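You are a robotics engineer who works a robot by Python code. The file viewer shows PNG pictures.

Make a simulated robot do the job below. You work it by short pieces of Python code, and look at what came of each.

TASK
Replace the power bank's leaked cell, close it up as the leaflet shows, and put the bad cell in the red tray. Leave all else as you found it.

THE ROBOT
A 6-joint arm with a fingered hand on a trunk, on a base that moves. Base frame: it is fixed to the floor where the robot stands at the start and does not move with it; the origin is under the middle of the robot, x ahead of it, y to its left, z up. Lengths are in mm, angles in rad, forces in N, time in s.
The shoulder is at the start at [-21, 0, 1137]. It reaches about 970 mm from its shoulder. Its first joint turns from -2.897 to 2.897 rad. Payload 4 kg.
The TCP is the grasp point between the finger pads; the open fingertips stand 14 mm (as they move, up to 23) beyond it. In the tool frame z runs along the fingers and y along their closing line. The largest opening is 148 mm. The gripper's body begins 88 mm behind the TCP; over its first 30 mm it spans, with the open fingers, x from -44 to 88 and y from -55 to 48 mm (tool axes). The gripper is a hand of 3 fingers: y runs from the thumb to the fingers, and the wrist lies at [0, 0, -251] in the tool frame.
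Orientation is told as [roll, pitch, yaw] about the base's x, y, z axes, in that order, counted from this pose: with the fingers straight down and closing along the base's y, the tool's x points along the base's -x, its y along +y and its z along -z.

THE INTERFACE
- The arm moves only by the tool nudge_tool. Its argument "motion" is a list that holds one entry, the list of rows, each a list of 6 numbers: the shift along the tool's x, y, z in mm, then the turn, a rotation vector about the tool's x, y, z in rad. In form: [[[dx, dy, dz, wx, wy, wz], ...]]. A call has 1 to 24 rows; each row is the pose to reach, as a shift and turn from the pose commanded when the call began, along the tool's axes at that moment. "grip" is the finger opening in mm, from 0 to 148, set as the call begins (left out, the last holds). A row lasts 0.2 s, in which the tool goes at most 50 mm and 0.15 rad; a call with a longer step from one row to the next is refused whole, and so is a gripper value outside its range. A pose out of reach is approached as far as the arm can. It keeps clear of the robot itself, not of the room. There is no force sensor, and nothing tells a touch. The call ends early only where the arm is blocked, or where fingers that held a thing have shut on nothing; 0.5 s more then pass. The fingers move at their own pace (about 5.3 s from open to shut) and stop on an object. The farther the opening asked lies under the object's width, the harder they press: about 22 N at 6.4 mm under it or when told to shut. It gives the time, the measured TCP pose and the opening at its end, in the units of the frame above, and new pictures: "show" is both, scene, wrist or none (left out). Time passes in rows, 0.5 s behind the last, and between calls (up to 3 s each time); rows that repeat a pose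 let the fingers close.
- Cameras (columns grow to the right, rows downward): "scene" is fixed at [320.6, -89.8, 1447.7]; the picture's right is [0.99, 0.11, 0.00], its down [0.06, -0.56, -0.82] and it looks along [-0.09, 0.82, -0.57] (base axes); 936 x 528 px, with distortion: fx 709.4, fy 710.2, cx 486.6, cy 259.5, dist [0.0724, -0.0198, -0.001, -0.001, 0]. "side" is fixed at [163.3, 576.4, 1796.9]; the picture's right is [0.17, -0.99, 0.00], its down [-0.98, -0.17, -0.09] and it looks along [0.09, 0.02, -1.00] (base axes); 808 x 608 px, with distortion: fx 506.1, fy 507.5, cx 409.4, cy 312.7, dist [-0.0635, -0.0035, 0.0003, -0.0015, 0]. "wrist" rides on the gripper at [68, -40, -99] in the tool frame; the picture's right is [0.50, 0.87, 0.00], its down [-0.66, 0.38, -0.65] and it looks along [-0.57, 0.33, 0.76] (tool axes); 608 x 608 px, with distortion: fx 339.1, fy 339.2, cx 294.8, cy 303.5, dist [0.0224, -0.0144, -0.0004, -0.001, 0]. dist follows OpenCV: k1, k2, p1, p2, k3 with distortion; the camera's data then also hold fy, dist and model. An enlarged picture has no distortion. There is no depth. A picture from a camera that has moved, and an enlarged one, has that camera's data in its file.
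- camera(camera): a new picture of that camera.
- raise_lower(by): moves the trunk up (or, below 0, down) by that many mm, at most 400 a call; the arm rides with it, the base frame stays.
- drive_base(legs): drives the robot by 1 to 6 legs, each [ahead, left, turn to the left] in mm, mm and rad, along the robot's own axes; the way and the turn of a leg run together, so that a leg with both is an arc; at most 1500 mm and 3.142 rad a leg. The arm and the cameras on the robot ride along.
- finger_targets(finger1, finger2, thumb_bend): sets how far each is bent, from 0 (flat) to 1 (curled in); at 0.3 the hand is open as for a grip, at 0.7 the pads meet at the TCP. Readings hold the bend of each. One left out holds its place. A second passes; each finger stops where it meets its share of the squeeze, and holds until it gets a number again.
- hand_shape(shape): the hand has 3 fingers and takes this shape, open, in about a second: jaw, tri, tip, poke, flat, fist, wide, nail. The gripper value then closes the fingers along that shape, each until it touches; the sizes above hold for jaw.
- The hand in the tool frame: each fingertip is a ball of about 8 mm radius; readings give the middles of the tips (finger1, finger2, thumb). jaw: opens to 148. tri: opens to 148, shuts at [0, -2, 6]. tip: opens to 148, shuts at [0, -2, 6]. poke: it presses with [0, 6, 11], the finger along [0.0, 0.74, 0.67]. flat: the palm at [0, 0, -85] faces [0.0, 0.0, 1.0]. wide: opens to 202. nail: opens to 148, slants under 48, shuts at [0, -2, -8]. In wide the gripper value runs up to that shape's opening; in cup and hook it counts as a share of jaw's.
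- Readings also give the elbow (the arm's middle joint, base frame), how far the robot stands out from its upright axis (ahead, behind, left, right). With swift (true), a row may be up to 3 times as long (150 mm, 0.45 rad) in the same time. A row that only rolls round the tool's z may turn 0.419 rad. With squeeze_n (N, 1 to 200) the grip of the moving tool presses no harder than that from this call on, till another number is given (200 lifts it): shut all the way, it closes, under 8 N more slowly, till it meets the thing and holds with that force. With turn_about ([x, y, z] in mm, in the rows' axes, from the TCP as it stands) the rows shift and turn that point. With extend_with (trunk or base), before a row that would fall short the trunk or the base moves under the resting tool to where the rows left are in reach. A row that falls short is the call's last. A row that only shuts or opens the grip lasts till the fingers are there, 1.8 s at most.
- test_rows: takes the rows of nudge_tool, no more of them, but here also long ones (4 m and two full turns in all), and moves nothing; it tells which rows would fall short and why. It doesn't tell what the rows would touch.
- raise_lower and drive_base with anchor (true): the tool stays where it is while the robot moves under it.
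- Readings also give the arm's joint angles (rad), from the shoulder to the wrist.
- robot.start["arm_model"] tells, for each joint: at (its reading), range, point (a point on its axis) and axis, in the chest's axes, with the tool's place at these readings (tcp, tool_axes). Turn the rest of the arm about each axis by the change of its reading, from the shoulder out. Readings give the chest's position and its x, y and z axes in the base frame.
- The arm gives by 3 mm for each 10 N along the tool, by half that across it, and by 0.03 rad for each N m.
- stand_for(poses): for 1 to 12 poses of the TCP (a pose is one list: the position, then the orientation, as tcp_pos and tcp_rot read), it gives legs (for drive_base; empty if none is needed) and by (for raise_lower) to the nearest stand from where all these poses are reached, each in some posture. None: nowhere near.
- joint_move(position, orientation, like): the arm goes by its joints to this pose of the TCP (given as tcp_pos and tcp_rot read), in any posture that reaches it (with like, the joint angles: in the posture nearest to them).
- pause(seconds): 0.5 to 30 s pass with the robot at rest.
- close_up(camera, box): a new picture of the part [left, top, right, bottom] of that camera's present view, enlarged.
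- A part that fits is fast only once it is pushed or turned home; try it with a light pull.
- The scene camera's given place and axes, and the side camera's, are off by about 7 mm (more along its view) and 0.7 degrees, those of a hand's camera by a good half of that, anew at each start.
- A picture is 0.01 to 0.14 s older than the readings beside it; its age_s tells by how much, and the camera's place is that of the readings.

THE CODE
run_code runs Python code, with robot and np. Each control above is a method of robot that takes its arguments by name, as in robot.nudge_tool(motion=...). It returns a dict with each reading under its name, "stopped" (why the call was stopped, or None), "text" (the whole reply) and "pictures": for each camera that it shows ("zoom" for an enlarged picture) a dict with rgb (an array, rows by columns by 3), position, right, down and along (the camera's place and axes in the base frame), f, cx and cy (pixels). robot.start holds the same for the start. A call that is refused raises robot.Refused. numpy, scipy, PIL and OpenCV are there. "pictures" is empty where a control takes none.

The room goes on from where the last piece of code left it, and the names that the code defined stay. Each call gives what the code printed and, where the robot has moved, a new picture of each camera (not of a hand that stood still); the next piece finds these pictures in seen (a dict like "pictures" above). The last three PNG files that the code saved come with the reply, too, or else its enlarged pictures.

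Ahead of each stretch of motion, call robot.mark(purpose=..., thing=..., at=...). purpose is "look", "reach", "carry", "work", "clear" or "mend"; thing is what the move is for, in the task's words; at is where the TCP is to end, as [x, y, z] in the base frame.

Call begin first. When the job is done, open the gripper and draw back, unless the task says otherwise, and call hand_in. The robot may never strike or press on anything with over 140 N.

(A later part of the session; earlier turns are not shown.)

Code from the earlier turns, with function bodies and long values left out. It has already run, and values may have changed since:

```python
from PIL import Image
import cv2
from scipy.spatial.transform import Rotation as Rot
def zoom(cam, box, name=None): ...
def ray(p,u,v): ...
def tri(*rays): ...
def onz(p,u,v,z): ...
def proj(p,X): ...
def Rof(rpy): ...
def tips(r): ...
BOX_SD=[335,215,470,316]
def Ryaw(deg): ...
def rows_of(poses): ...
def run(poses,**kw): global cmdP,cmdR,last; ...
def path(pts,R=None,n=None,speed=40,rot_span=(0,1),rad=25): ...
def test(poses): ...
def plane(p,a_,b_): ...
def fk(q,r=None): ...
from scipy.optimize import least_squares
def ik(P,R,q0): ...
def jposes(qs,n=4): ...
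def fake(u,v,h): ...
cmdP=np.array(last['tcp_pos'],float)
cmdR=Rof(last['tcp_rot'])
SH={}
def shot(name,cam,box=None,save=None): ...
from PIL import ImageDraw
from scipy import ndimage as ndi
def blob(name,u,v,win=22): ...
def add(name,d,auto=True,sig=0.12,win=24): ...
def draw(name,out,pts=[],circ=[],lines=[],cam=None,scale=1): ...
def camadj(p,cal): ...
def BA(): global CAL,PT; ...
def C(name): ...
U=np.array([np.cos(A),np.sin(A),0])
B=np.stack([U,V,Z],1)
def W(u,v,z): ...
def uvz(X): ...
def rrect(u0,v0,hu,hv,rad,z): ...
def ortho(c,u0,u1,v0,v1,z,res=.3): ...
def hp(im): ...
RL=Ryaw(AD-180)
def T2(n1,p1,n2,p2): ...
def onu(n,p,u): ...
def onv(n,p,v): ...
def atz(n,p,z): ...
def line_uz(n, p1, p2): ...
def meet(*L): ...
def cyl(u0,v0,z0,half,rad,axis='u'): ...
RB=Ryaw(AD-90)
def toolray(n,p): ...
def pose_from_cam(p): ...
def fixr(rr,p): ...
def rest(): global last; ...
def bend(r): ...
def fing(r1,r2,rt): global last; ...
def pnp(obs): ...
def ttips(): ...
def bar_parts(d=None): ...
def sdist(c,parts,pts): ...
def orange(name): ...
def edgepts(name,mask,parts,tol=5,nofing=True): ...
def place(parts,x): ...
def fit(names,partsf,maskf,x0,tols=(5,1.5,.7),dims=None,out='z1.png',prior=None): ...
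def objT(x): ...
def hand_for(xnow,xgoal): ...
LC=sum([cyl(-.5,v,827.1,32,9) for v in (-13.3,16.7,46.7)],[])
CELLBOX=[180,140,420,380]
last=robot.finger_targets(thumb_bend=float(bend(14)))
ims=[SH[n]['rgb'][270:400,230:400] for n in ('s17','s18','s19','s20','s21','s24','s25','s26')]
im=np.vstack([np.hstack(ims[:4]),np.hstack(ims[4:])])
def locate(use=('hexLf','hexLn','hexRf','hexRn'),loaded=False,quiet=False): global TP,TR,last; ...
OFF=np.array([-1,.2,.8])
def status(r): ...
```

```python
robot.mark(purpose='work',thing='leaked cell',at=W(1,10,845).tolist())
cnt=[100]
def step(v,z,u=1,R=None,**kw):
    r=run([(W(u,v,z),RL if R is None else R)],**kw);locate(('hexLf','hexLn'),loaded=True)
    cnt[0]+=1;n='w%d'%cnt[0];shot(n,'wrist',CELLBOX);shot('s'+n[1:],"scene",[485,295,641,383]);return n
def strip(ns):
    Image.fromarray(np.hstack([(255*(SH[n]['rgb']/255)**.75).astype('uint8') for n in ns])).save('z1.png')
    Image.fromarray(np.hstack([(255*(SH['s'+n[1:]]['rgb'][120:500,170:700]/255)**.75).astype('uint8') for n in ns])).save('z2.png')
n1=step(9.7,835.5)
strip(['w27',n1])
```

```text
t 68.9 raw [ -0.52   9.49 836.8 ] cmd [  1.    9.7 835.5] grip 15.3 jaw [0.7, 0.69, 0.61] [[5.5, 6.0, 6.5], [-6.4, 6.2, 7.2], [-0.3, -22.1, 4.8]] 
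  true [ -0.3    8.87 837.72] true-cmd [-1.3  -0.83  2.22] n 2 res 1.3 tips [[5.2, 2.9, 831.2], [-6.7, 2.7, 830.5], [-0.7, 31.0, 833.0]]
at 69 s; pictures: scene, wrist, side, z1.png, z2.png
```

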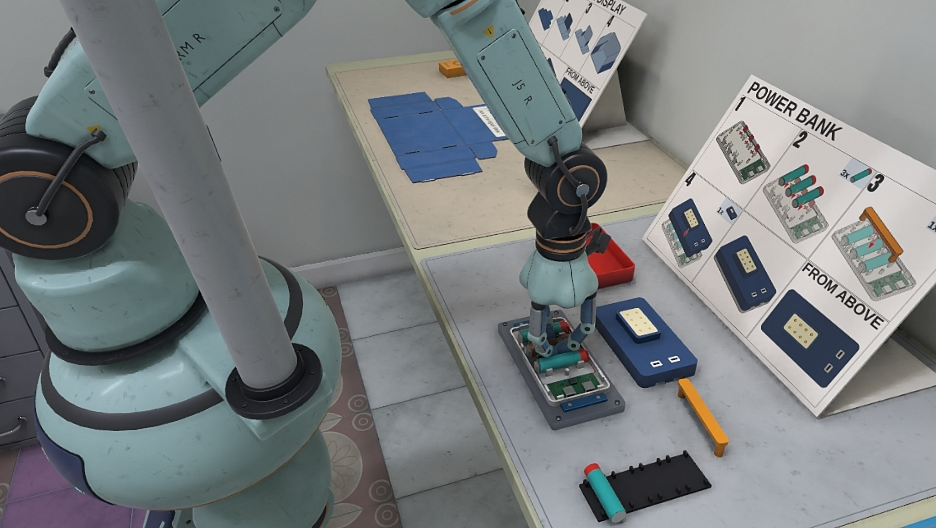

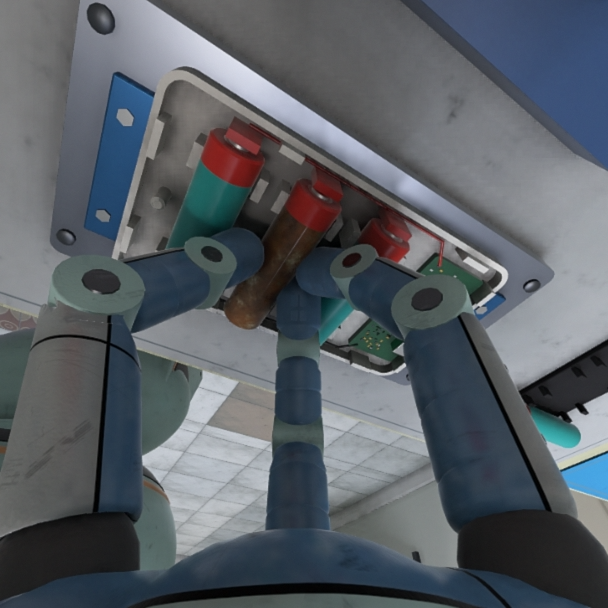

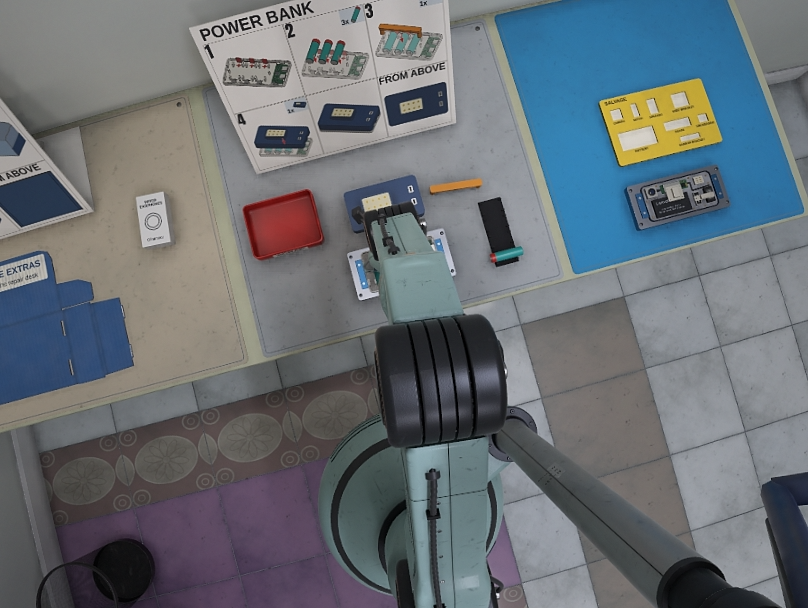

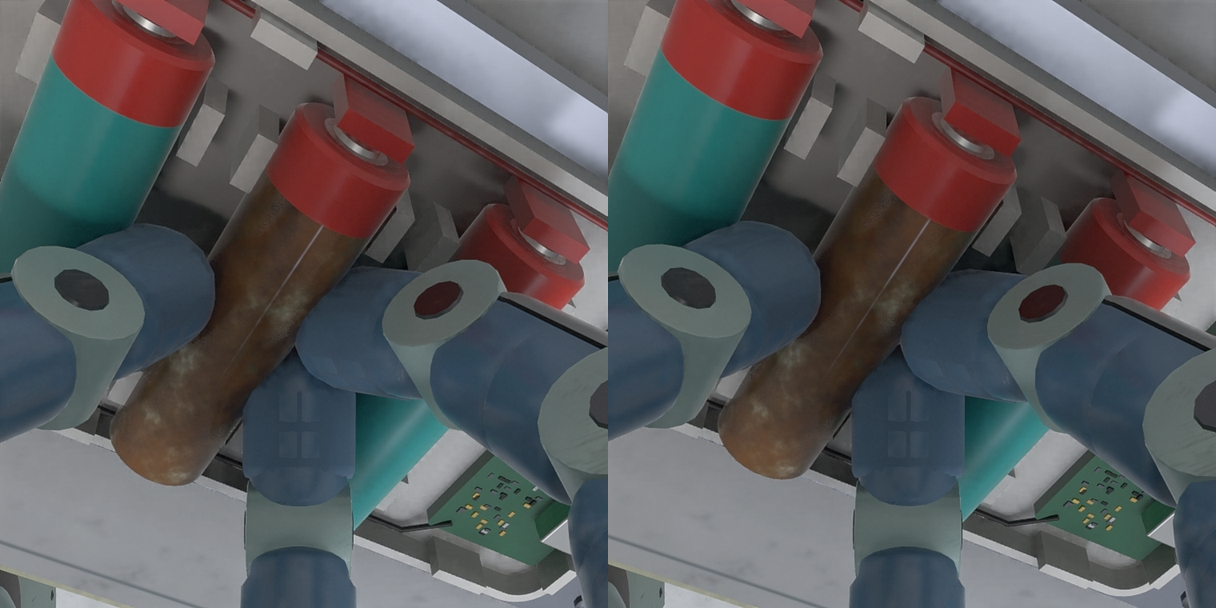

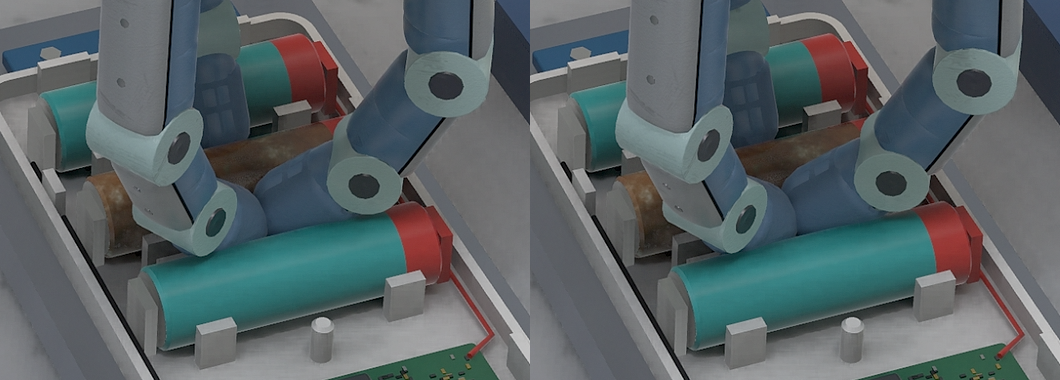

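```python
last=robot.finger_targets(thumb_bend=float(bend(13)));status(last);locate(('hexLf','hexLn'),loaded=True)
shot('w28','wrist',CELLBOX);shot('s28',"scene",[485,295,641,383])
n2=step(11,840)
strip(['w28',n2])
```

```text
t 69.9 raw [  0.01   9.68 839.5 ] cmd [  1.    9.7 835.5] grip 13.1 fingers [0.7, 0.69, 0.66] [[5.5, 6.0, 6.5], [-6.4, 6.2, 7.2], [0.6, -21.0, 9.0]] 
  true [ -0.2    9.56 839.23] true-cmd [-1.2  -0.14  3.73] n 2 res 1.6 tips [[5.3, 3.6, 832.7], [-6.6, 3.4, 832.0], [0.4, 30.6, 830.3]]
t 70.5 raw [ -0.16  10.75 840.4 ] cmd [  1.  11. 840.] grip 13.3 fingers [0.7, 0.69, 0.66] [[5.5, 6.0, 6.5], [-6.4, 6.2, 7.2], [0.6, -21.0, 9.0]] 
  true [  0.24   9.71 840.97] true-cmd [-0.76 -1.29  0.97] n 2 res 0.6 tips [[5.8, 3.7, 834.5], [-6.1, 3.5, 833.8], [0.8, 30.7, 832.0]]
at 71 s; pictures: scene, wrist, side, z1.png, z2.png
```

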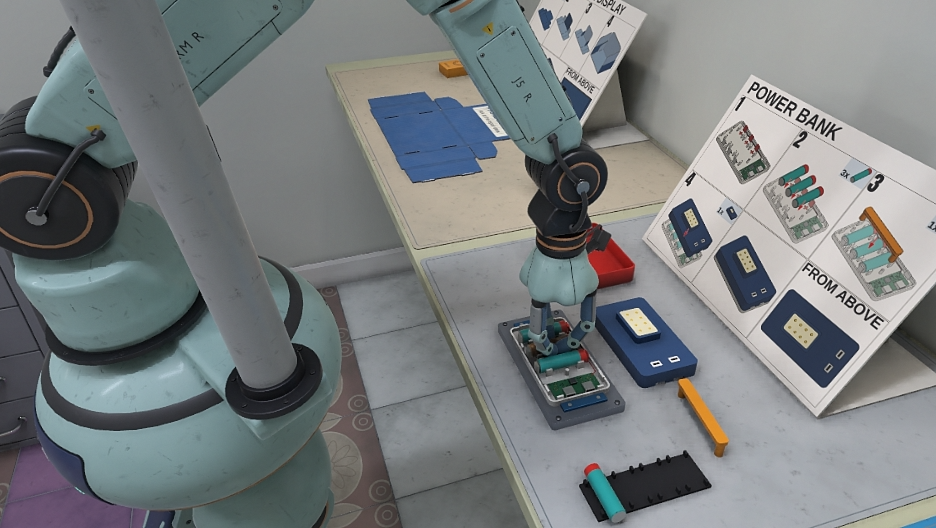

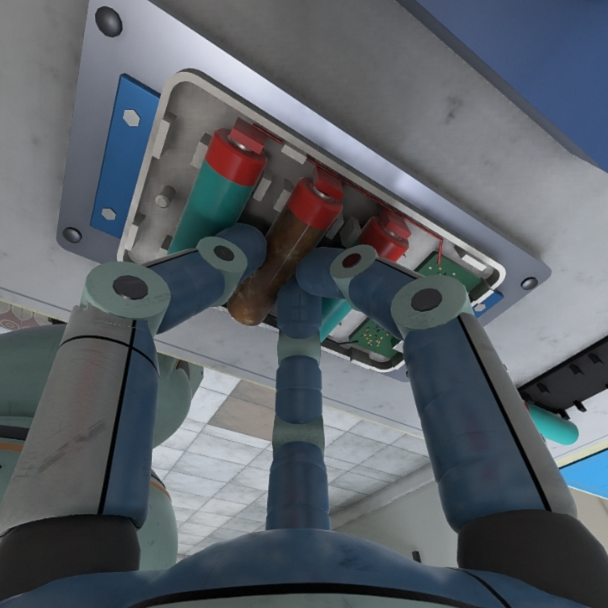

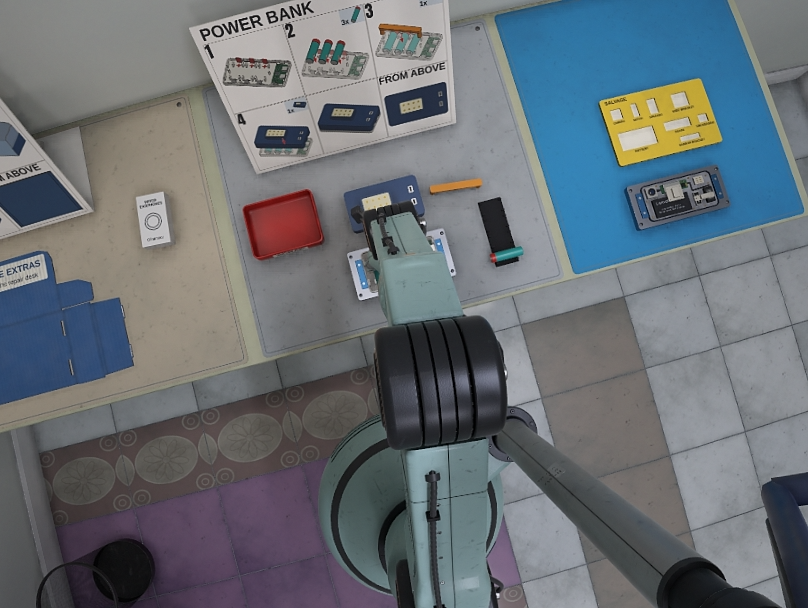

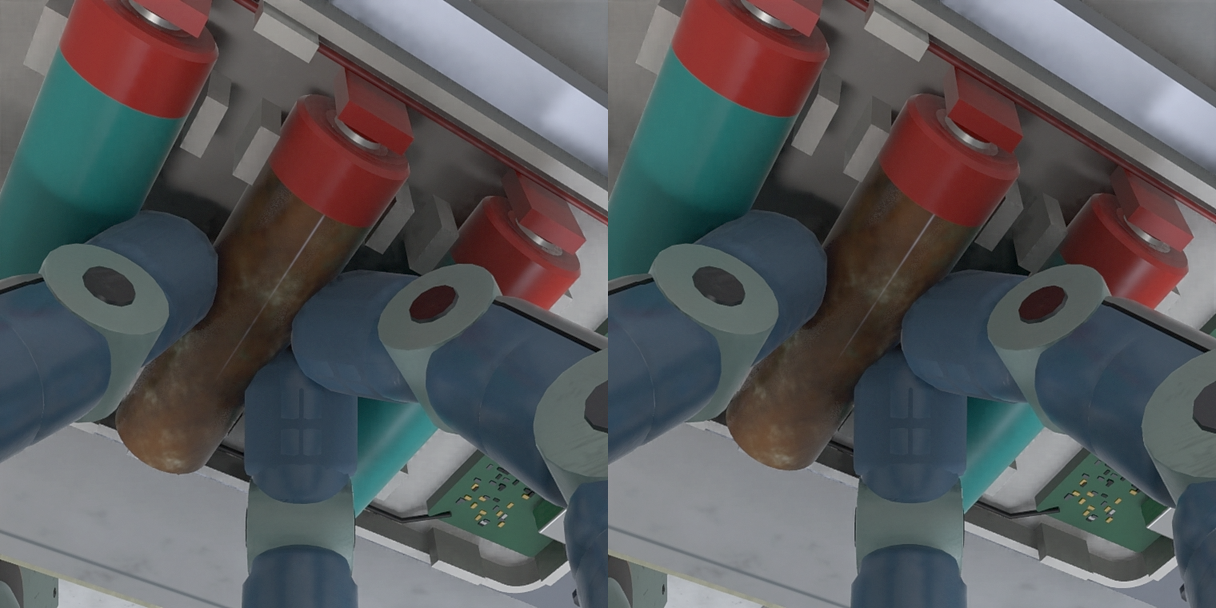

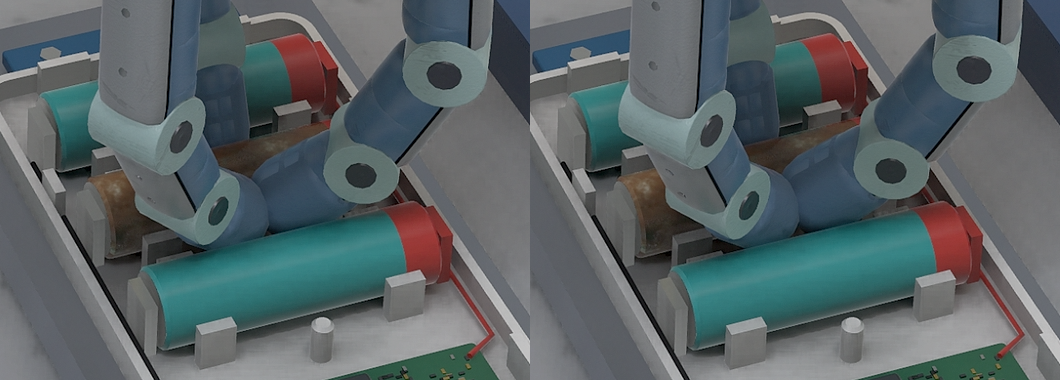

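```python
n3=step(10,845)
strip([n2,n3])
```

```text
t 71.2 raw [ -0.34  10.83 844.8 ] cmd [  1.  10. 845.] grip 13.4 fingers [0.7, 0.69, 0.66] [[5.5, 6.0, 6.5], [-5.4, 6.0, 7.3], [-0.2, -22.1, 9.7]] 
  true [  0.05  10.44 845.47] true-cmd [-0.95  0.44  0.47] n 2 res 1.1 tips [[5.6, 4.5, 838.9], [-5.3, 4.4, 838.2], [-0.2, 32.6, 835.8]]
at 71 s; pictures: scene, wrist, side, z1.png, z2.png
```

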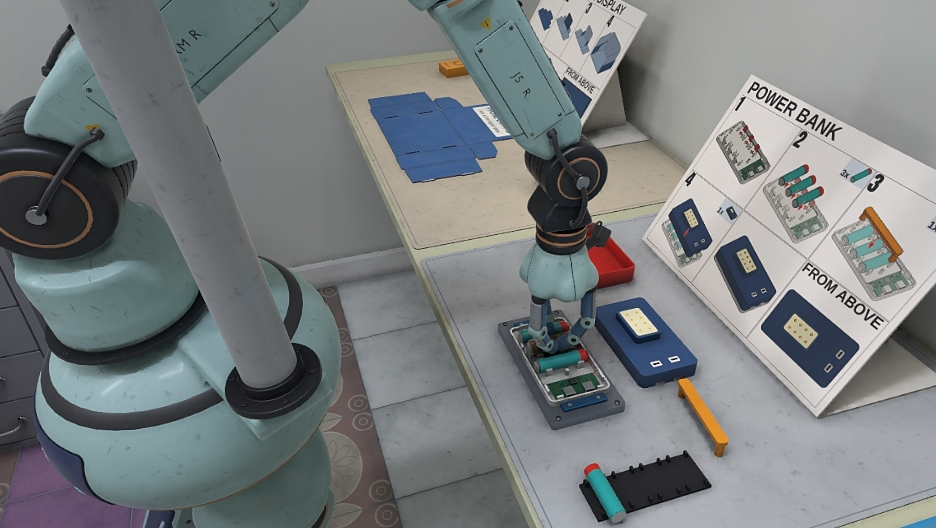

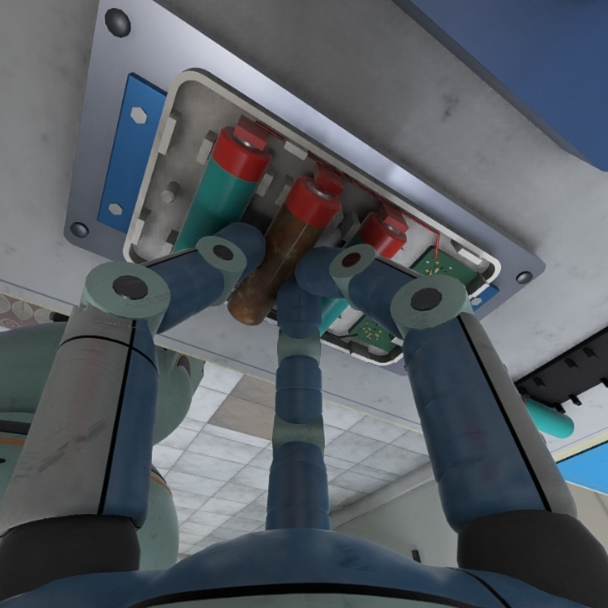

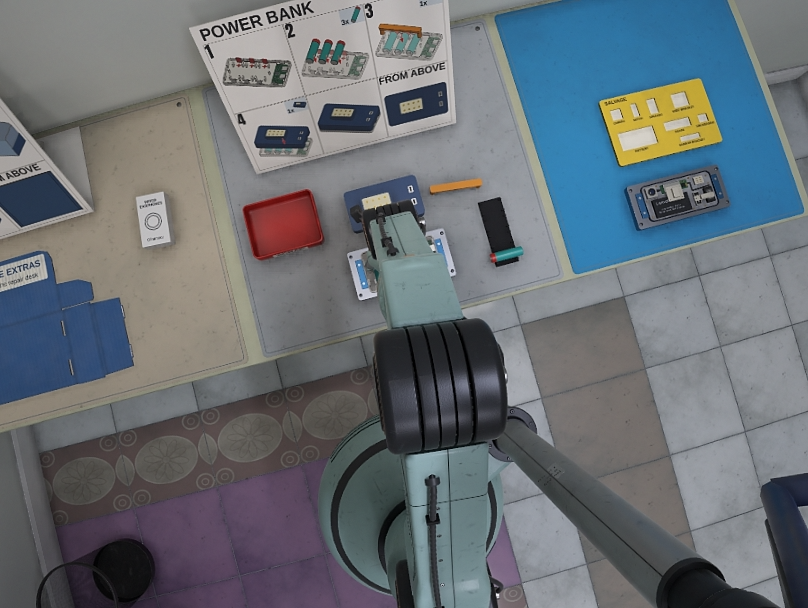

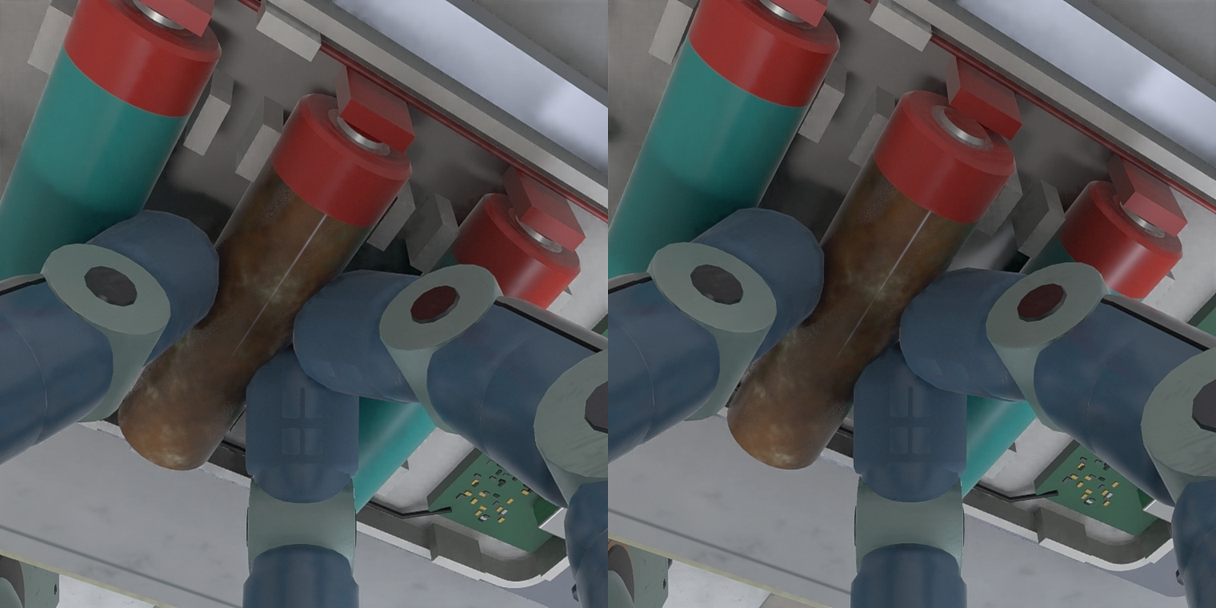

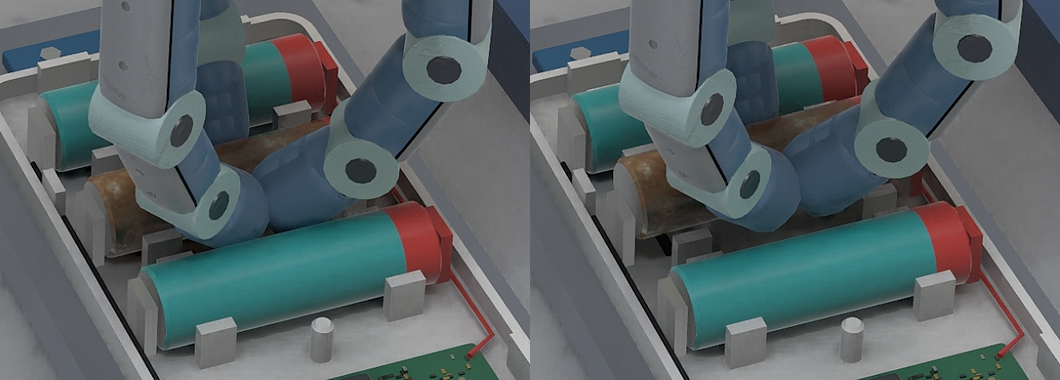

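```python
robot.mark(purpose='work',thing='leaked cell',at=W(1,9,866).tolist())
r=run([(W(1,9,z),RL) for z in (849,856,863,866)])
locate(('hexLf','hexLn'))
shot('w29','wrist',CELLBOX);shot('s29',"scene",[485,295,641,383])
strip([n3,'w29'])
def shiftpx(a,b,box):
    x0,y0,x1,y1=box;g=lambda n:(lambda i:(i[...,0]-i[...,1])/(i.sum(2)+10))(SH[n]['rgb'].astype(np.float32))
    w=np.eye(2,3,dtype=np.float32);w[:,2]=[x0,y0]
    _,w=cv2.findTransformECC(g(a)[y0:y1,x0:x1].copy(),g(b),w,cv2.MOTION_TRANSLATION);return w[:,2]-[x0,y0]
print(shiftpx(n3,'w29',(250,150,420,250)),shiftpx(n3,'w29',(105,420,235,485)))
```

```text
t 72.4 raw [ -0.15   9.1  867.3 ] cmd [  1.   9. 866.] grip 13.4 fingers [0.7, 0.69, 0.66] [[5.5, 6.0, 6.5], [-5.4, 6.0, 7.3], [-0.2, -22.1, 9.7]] 
  true [ -0.2    8.98 867.44] true-cmd [-1.2  -0.02  1.44] n 2 res 0.5 tips [[5.3, 3.0, 860.9], [-5.6, 3.0, 860.1], [-0.4, 31.1, 857.7]]
[-0.43  0.44] [-0.21 -0.35]
at 72 s; pictures: scene, wrist, side, z1.png, z2.png
```

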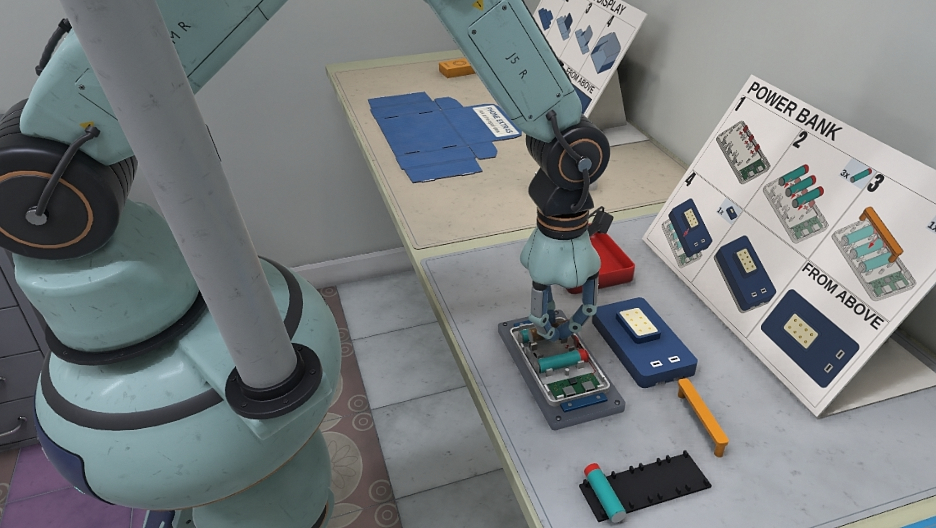

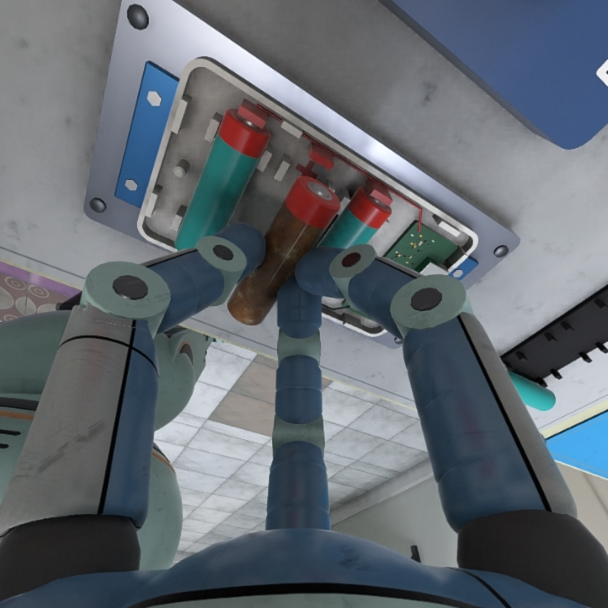

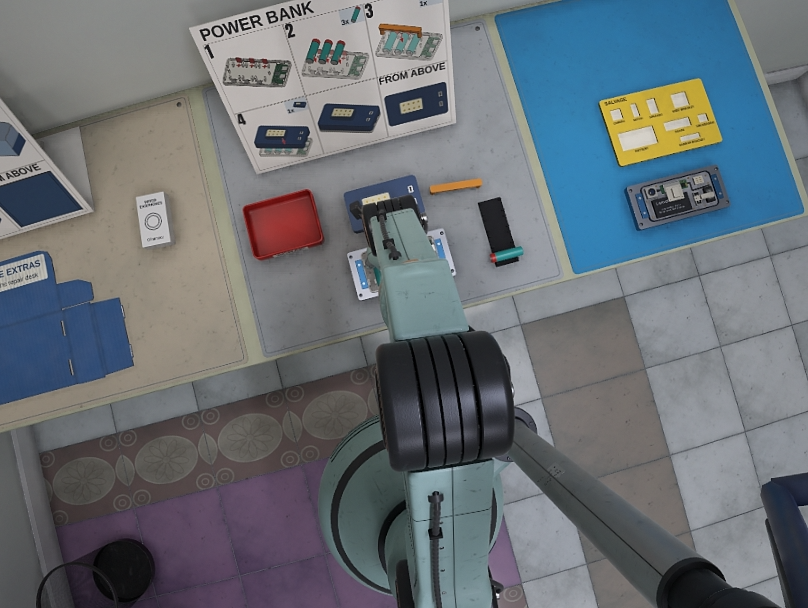

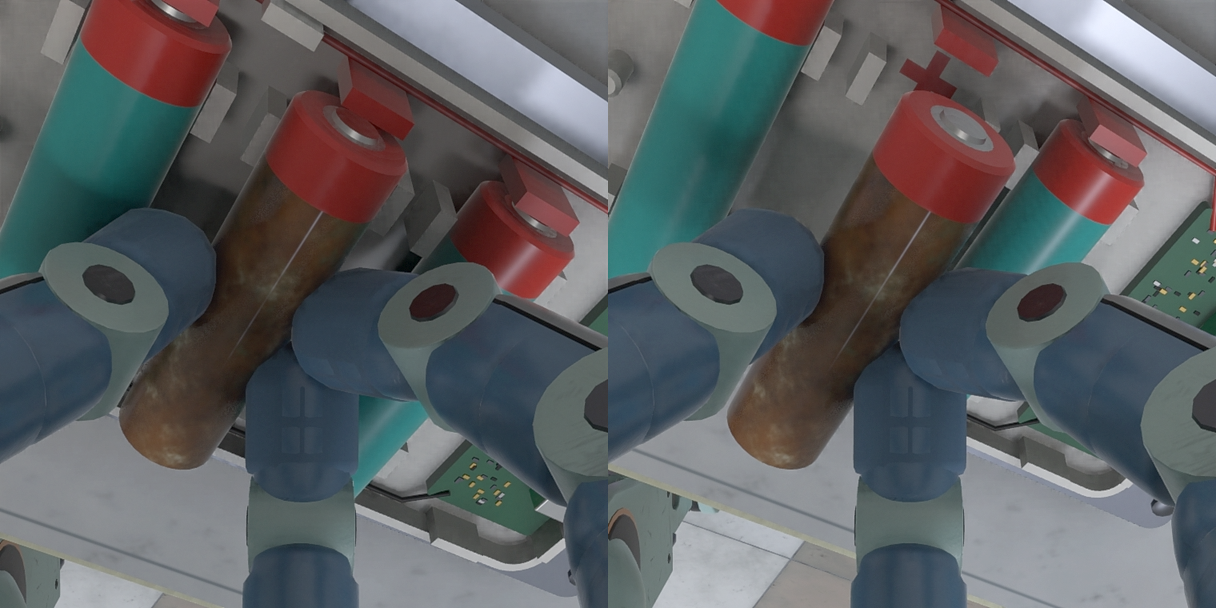

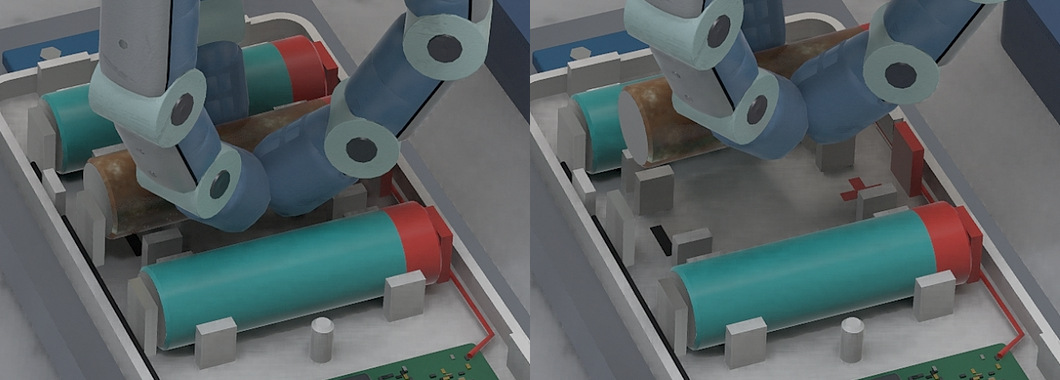

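```python
RT=Rot.from_rotvec(U*np.radians(6)).as_matrix()@RL
PTY=W(134,186,828.5)
print(ik(PTY,RT,last['joint angles']),ik(PTY+[0,0,45],RT,last['joint angles']))
ps=path([W(15,28,876),W(134,186,876),PTY+[0,0,5]],RT,speed=28,rad=25,rot_span=(0,.7))+[(PTY+[0,0,2],RT),(PTY,RT)]
t=test(ps);print(len(ps),t)
if t.startswith('every'):
    robot.mark(purpose='carry',thing='leaked cell',at=PTY.tolist())
    r=run(ps);locate((),loaded=True)
    shot('w30','wrist',CELLBOX,'z1.png');shot('s30',"scene",[510,210,666,298],'z2.png');shot('d30','side',BOX_SD,'z3.png')
```

```text
(array([-2.84,  1.2 ,  0.  ,  1.21,  0.09,  0.84,  1.65]), np.float64(2.0738733927938926e-13)) (array([-2.85,  1.12,  0.  ,  1.22,  0.09,  0.9 ,  1.66]), np.float64(4.547473508864641e-13))
15 every row is in reach
t 75.7 raw [131.32 186.37 828.2 ] cmd [134.  186.  828.5] grip 13.4 fingers [0.7, 0.69, 0.66] [[5.5, 6.0, 6.5], [-5.4, 6.0, 7.3], [-0.2, -22.1, 9.7]] 
  true [132.23 185.81 829.75] true-cmd [-1.77 -0.19  1.25] n 0 res 0.0 tips [[137.7, 180.5, 822.7], [126.8, 180.6, 821.9], [132.0, 208.8, 822.4]]
at 76 s; pictures: scene, wrist, side, z1.png, z2.png, z3.png
```

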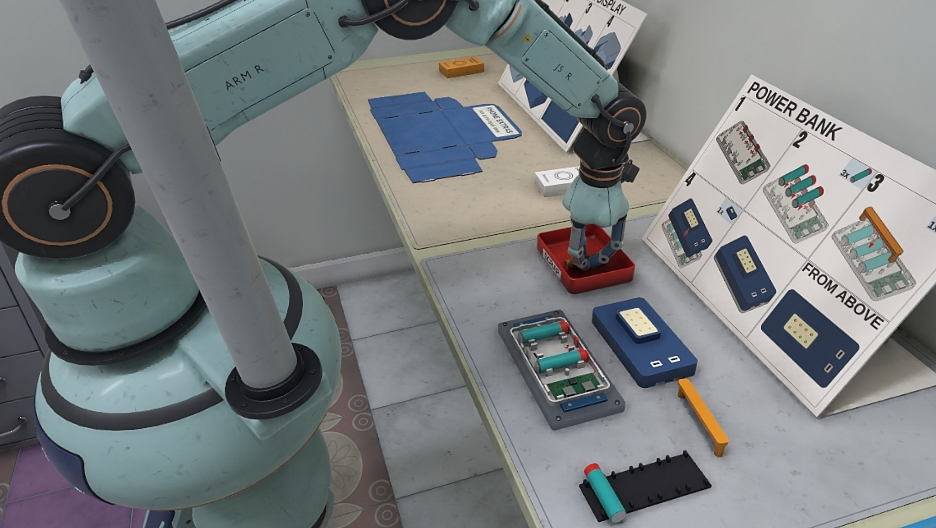

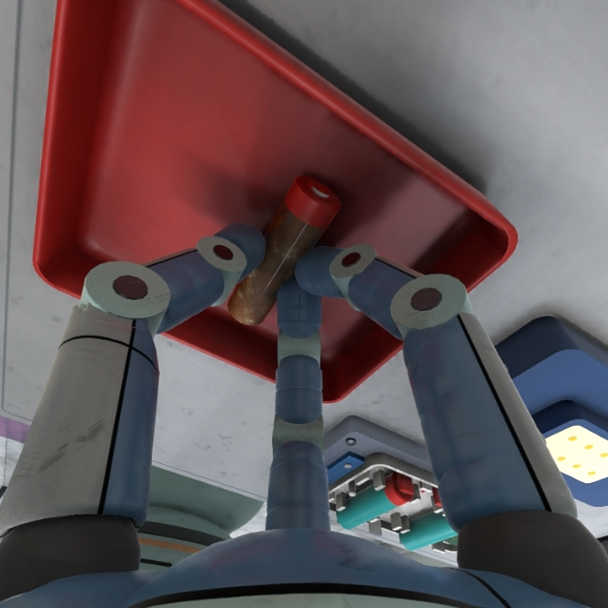

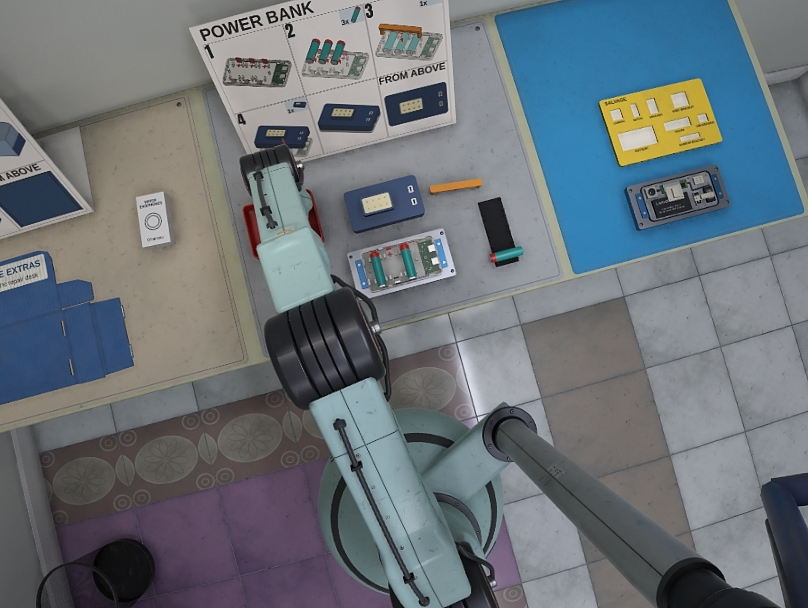

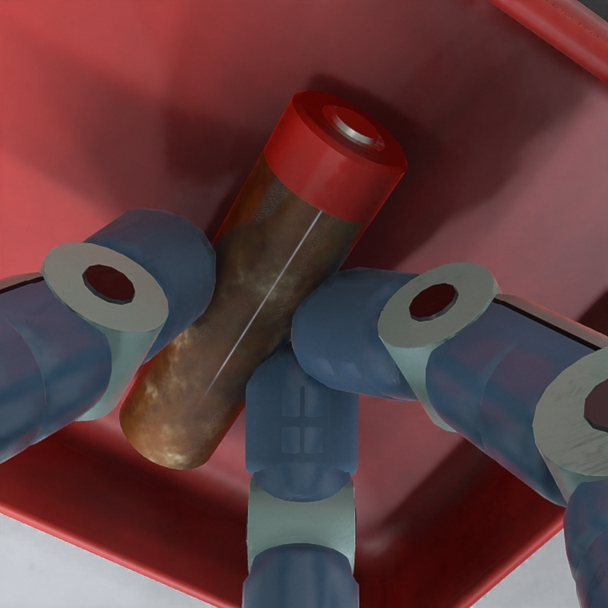

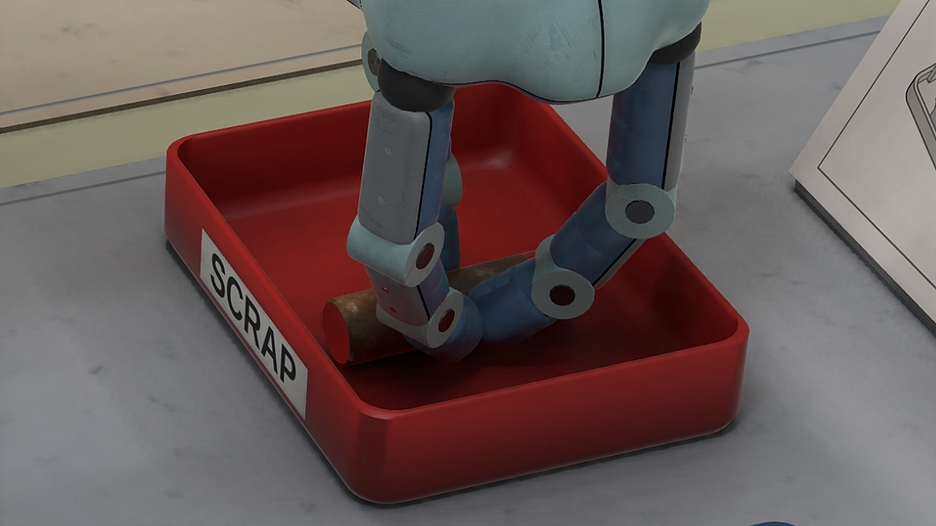

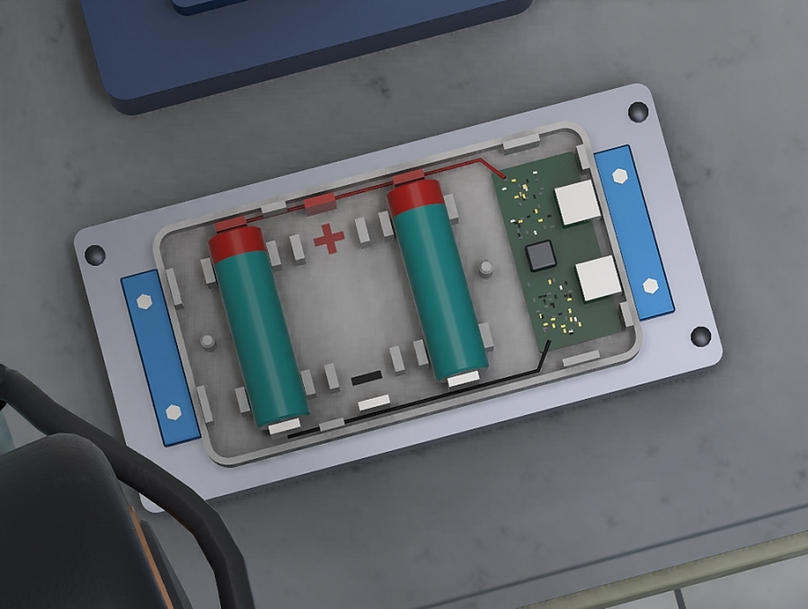

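```python
def cell_parts(d=None):
    rad=9.0 if d is None else d[0];t=np.linspace(0,2*np.pi,40,endpoint=False)
    return [np.array([[s,r_*np.cos(a),r_*np.sin(a)] for s,r_ in ((-32.5,rad-.6),(-31.9,rad),(30.9,rad),(31.5,rad-.6)) for a in t])]
def cellmask(name):
    im=ndi.gaussian_filter(SH[name]['rgb'].astype(np.float32),(.8,.8,0));hsv=cv2.cvtColor(im/255,cv2.COLOR_RGB2HSV);h,s,v=hsv[...,0],hsv[...,1],hsv[...,2]
    m=((h>160)&(h<192)&(s>.33)&(v>.12))|(((h<12)|(h>345))&(s>.42)&(v>.12))
    return ndi.binary_opening(ndi.binary_fill_holes(ndi.binary_closing(m,iterations=3)),iterations=2)
xc0=fit(['c_side','c_scene','w6c','w1b'],cell_parts,cellmask,[-34.9,-205,816.4,0,0,90],tols=(1.2,.6),out=None,prior=lambda x:(x[3:5])*3)
SP=np.array([-34.9,-205,816.5])
robot.mark(purpose='clear',thing='leaked cell',at=(PTY+[0,0,50]).tolist())
r=run([(PTY-[0,0,1.5],RT)])
r=run([(cmdP,RT)]+path([cmdP+[0,0,50]],speed=18),grip=34)
robot.mark(purpose='reach',thing='new cell',at=W(SP[0]+7,SP[1],848).tolist())
ps=path([W(120,150,892),W(SP[0]+7,SP[1],885),W(SP[0]+7,SP[1],848)],RB,speed=42,rad=30,rot_span=(0,.93));t=test(ps);print(t)
if t.startswith('every'):
    r=run(ps);locate(())
    shot('w31','wrist',CELLBOX);shot('s31',"scene",[540,420,732,528]);shot('t31',"scene",[510,210,666,298],'z2.png')
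    xc=fit(['w31'],cell_parts,cellmask,xc0,tols=(3,1.2,.6),prior=lambda x:(x[3:6]-xc0[3:6])*3)
```

```text
fit [ -34.82 -204.91  816.29    0.08   -0.02   90.1 ] mad 0.148 [171, 286, 115, 128]
t 76.4 raw [132.59 185.79 828.2 ] cmd [134. 186. 827.] grip 13.4 fingers [0.7, 0.69, 0.66] [[5.5, 6.0, 6.5], [-5.4, 6.0, 7.3], [-0.2, -22.1, 9.7]] 
t 78.7 raw [132.04 187.47 875.4 ] cmd [134. 186. 877.] grip 34.1 jaw [0.61, 0.61, 0.61] [[22.0, 13.5, 6.5], [-22.7, 13.4, 6.4], [-0.1, -24.9, 5.9]] 
every row is in reach
t 82.2 raw [ -28.95 -204.59  848.9 ] cmd [ -27.9 -205.   848. ] grip 34.1 jaw [0.61, 0.61, 0.61] [[22.0, 13.5, 6.5], [-22.7, 13.4, 6.4], [-0.1, -24.9, 5.9]] 
  true [ -29.34 -204.48  848.94] true-cmd [-1.44  0.52  0.94] n 0 res 0.0 tips [[-15.9, -182.4, 842.4], [-15.9, -227.1, 842.4], [-54.3, -204.7, 843.1]]
fit [ -36.02 -205.24  816.85    0.09   -5.77   90.47] mad 0.076 [266]
at 82 s; pictures: scene, wrist, side, z2.png, z1.png
```

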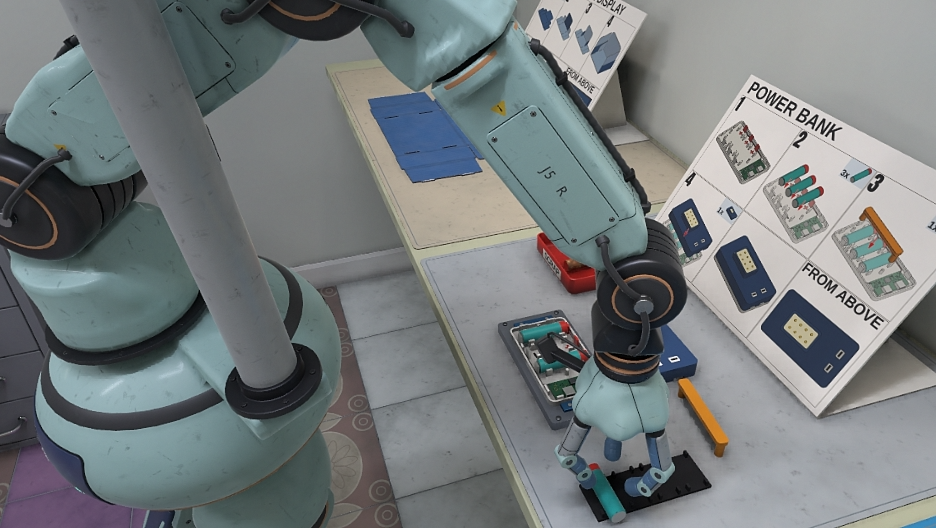

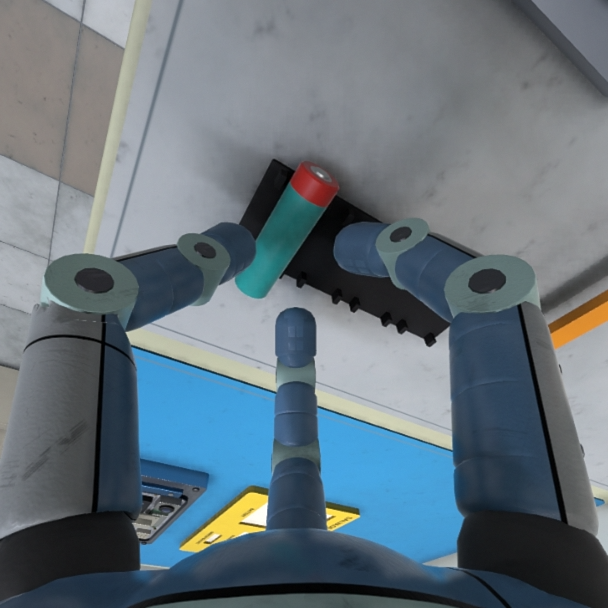

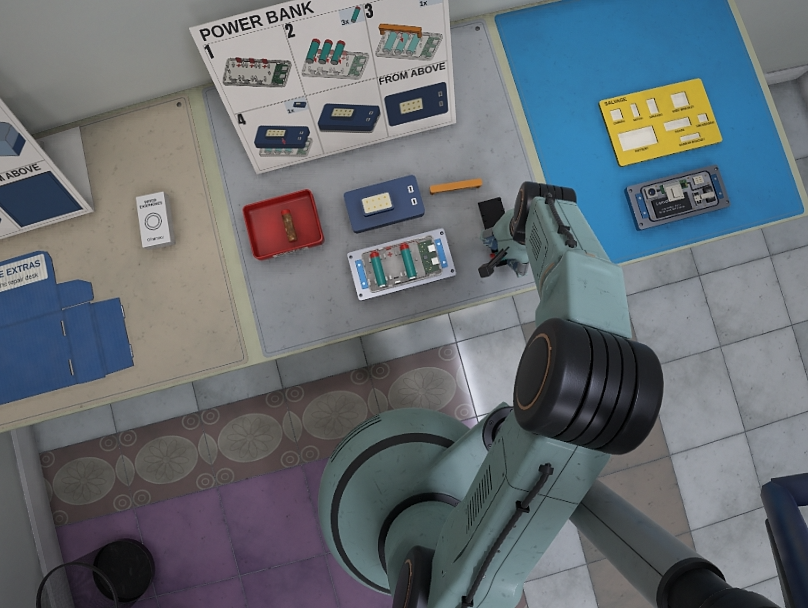

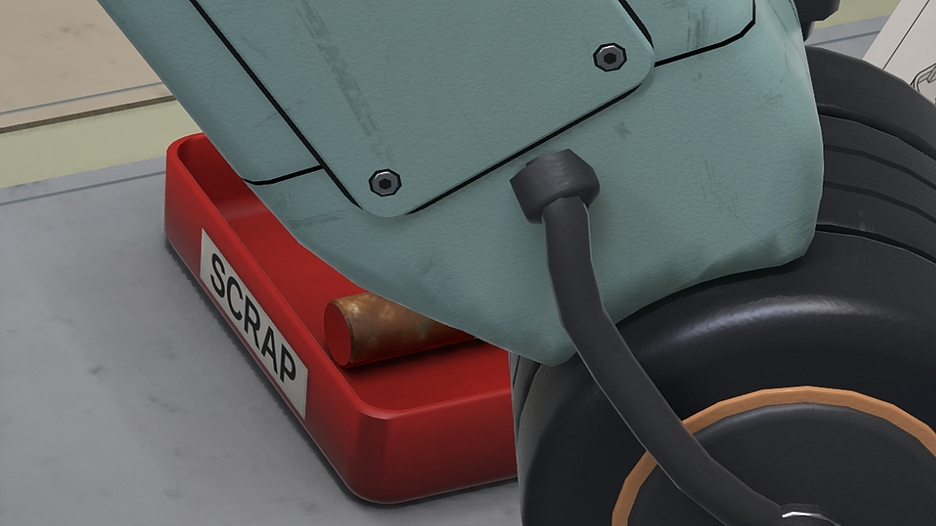

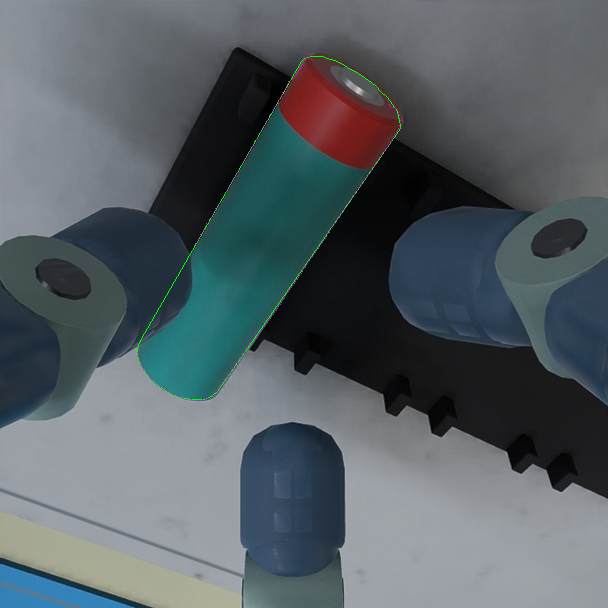

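```python
PG=cmdP+B@[-1.2,-0.6,-22.2]
robot.mark(purpose='reach',thing='new cell',at=PG.tolist())
r=run(path([PG],speed=9),grip=30)
locate(())
r=run([(cmdP,cmdR)],grip=8)
locate((),loaded=True)
shot('w32','wrist',CELLBOX)
robot.mark(purpose='carry',thing='new cell',at=(PG+[0,0,18]).tolist())
r=run([(PG+[0,0,dz],RB) for dz in (2,7,14,18)])
locate(())
shot('w33','wrist',CELLBOX);shot('s33',"scene",[540,420,732,528],'z2.png')
Image.fromarray(np.hstack([SH['w32']['rgb'],SH['w33']['rgb']])).save('z3.png')
xc=fit(['w33'],cell_parts,cellmask,xc0+[-1,0,18,0,0,0],tols=(3,1.2,.6),prior=lambda x:[(x[3]+x[4])*3])
print(TR.T@(W(*xc[:3])-TP))
```

```text
t 83.4 raw [ -29.19 -205.58  827.8 ] cmd [ -29.1 -205.6  825.8] grip 29.9 jaw [0.62, 0.62, 0.62] [[18.7, 11.4, 6.5], [-20.1, 11.0, 4.7], [-0.2, -22.5, 6.8]] 
  true [ -29.79 -205.44  826.69] true-cmd [-0.69  0.16  0.89] n 0 res 0.0 tips [[-18.5, -186.7, 820.2], [-18.7, -225.5, 821.9], [-52.3, -205.7, 819.9]]
t 84.5 raw [ -30.39 -205.8   831.8 ] cmd [ -29.1 -205.6  825.8] grip 21.1 jaw [0.73, 0.73, 0.65] [[6.5, 0.2, -1.8], [-5.7, 0.7, -1.3], [-0.4, -11.9, 2.1]] 
  true [ -30.01 -205.39  832.67] true-cmd [-0.91  0.21  6.87] n 0 res 0.0 tips [[-29.8, -198.9, 834.5], [-29.3, -211.1, 833.9], [-41.9, -205.8, 830.6]]
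t 85.8 raw [ -27.67 -205.39  843.1 ] cmd [ -29.1 -205.6  843.8] grip 14.6 jaw [0.71, 0.71, 0.67] [[7.0, 3.9, 2.2], [-7.2, 4.2, 1.3], [0.5, -9.3, 3.4]] 
  true [ -29.81 -205.26  843.73] true-cmd [-0.71  0.34 -0.07] n 0 res 0.0 tips [[-25.9, -198.2, 841.6], [-25.6, -212.4, 842.4], [-39.1, -204.8, 840.3]]
fit [ -37.3  -206.92  819.35   -4.48    4.48   88.41] mad 0.075 [178]
[-1.76 -7.48 24.38]
at 86 s; pictures: scene, wrist, side, z2.png, z3.png, z1.png
```

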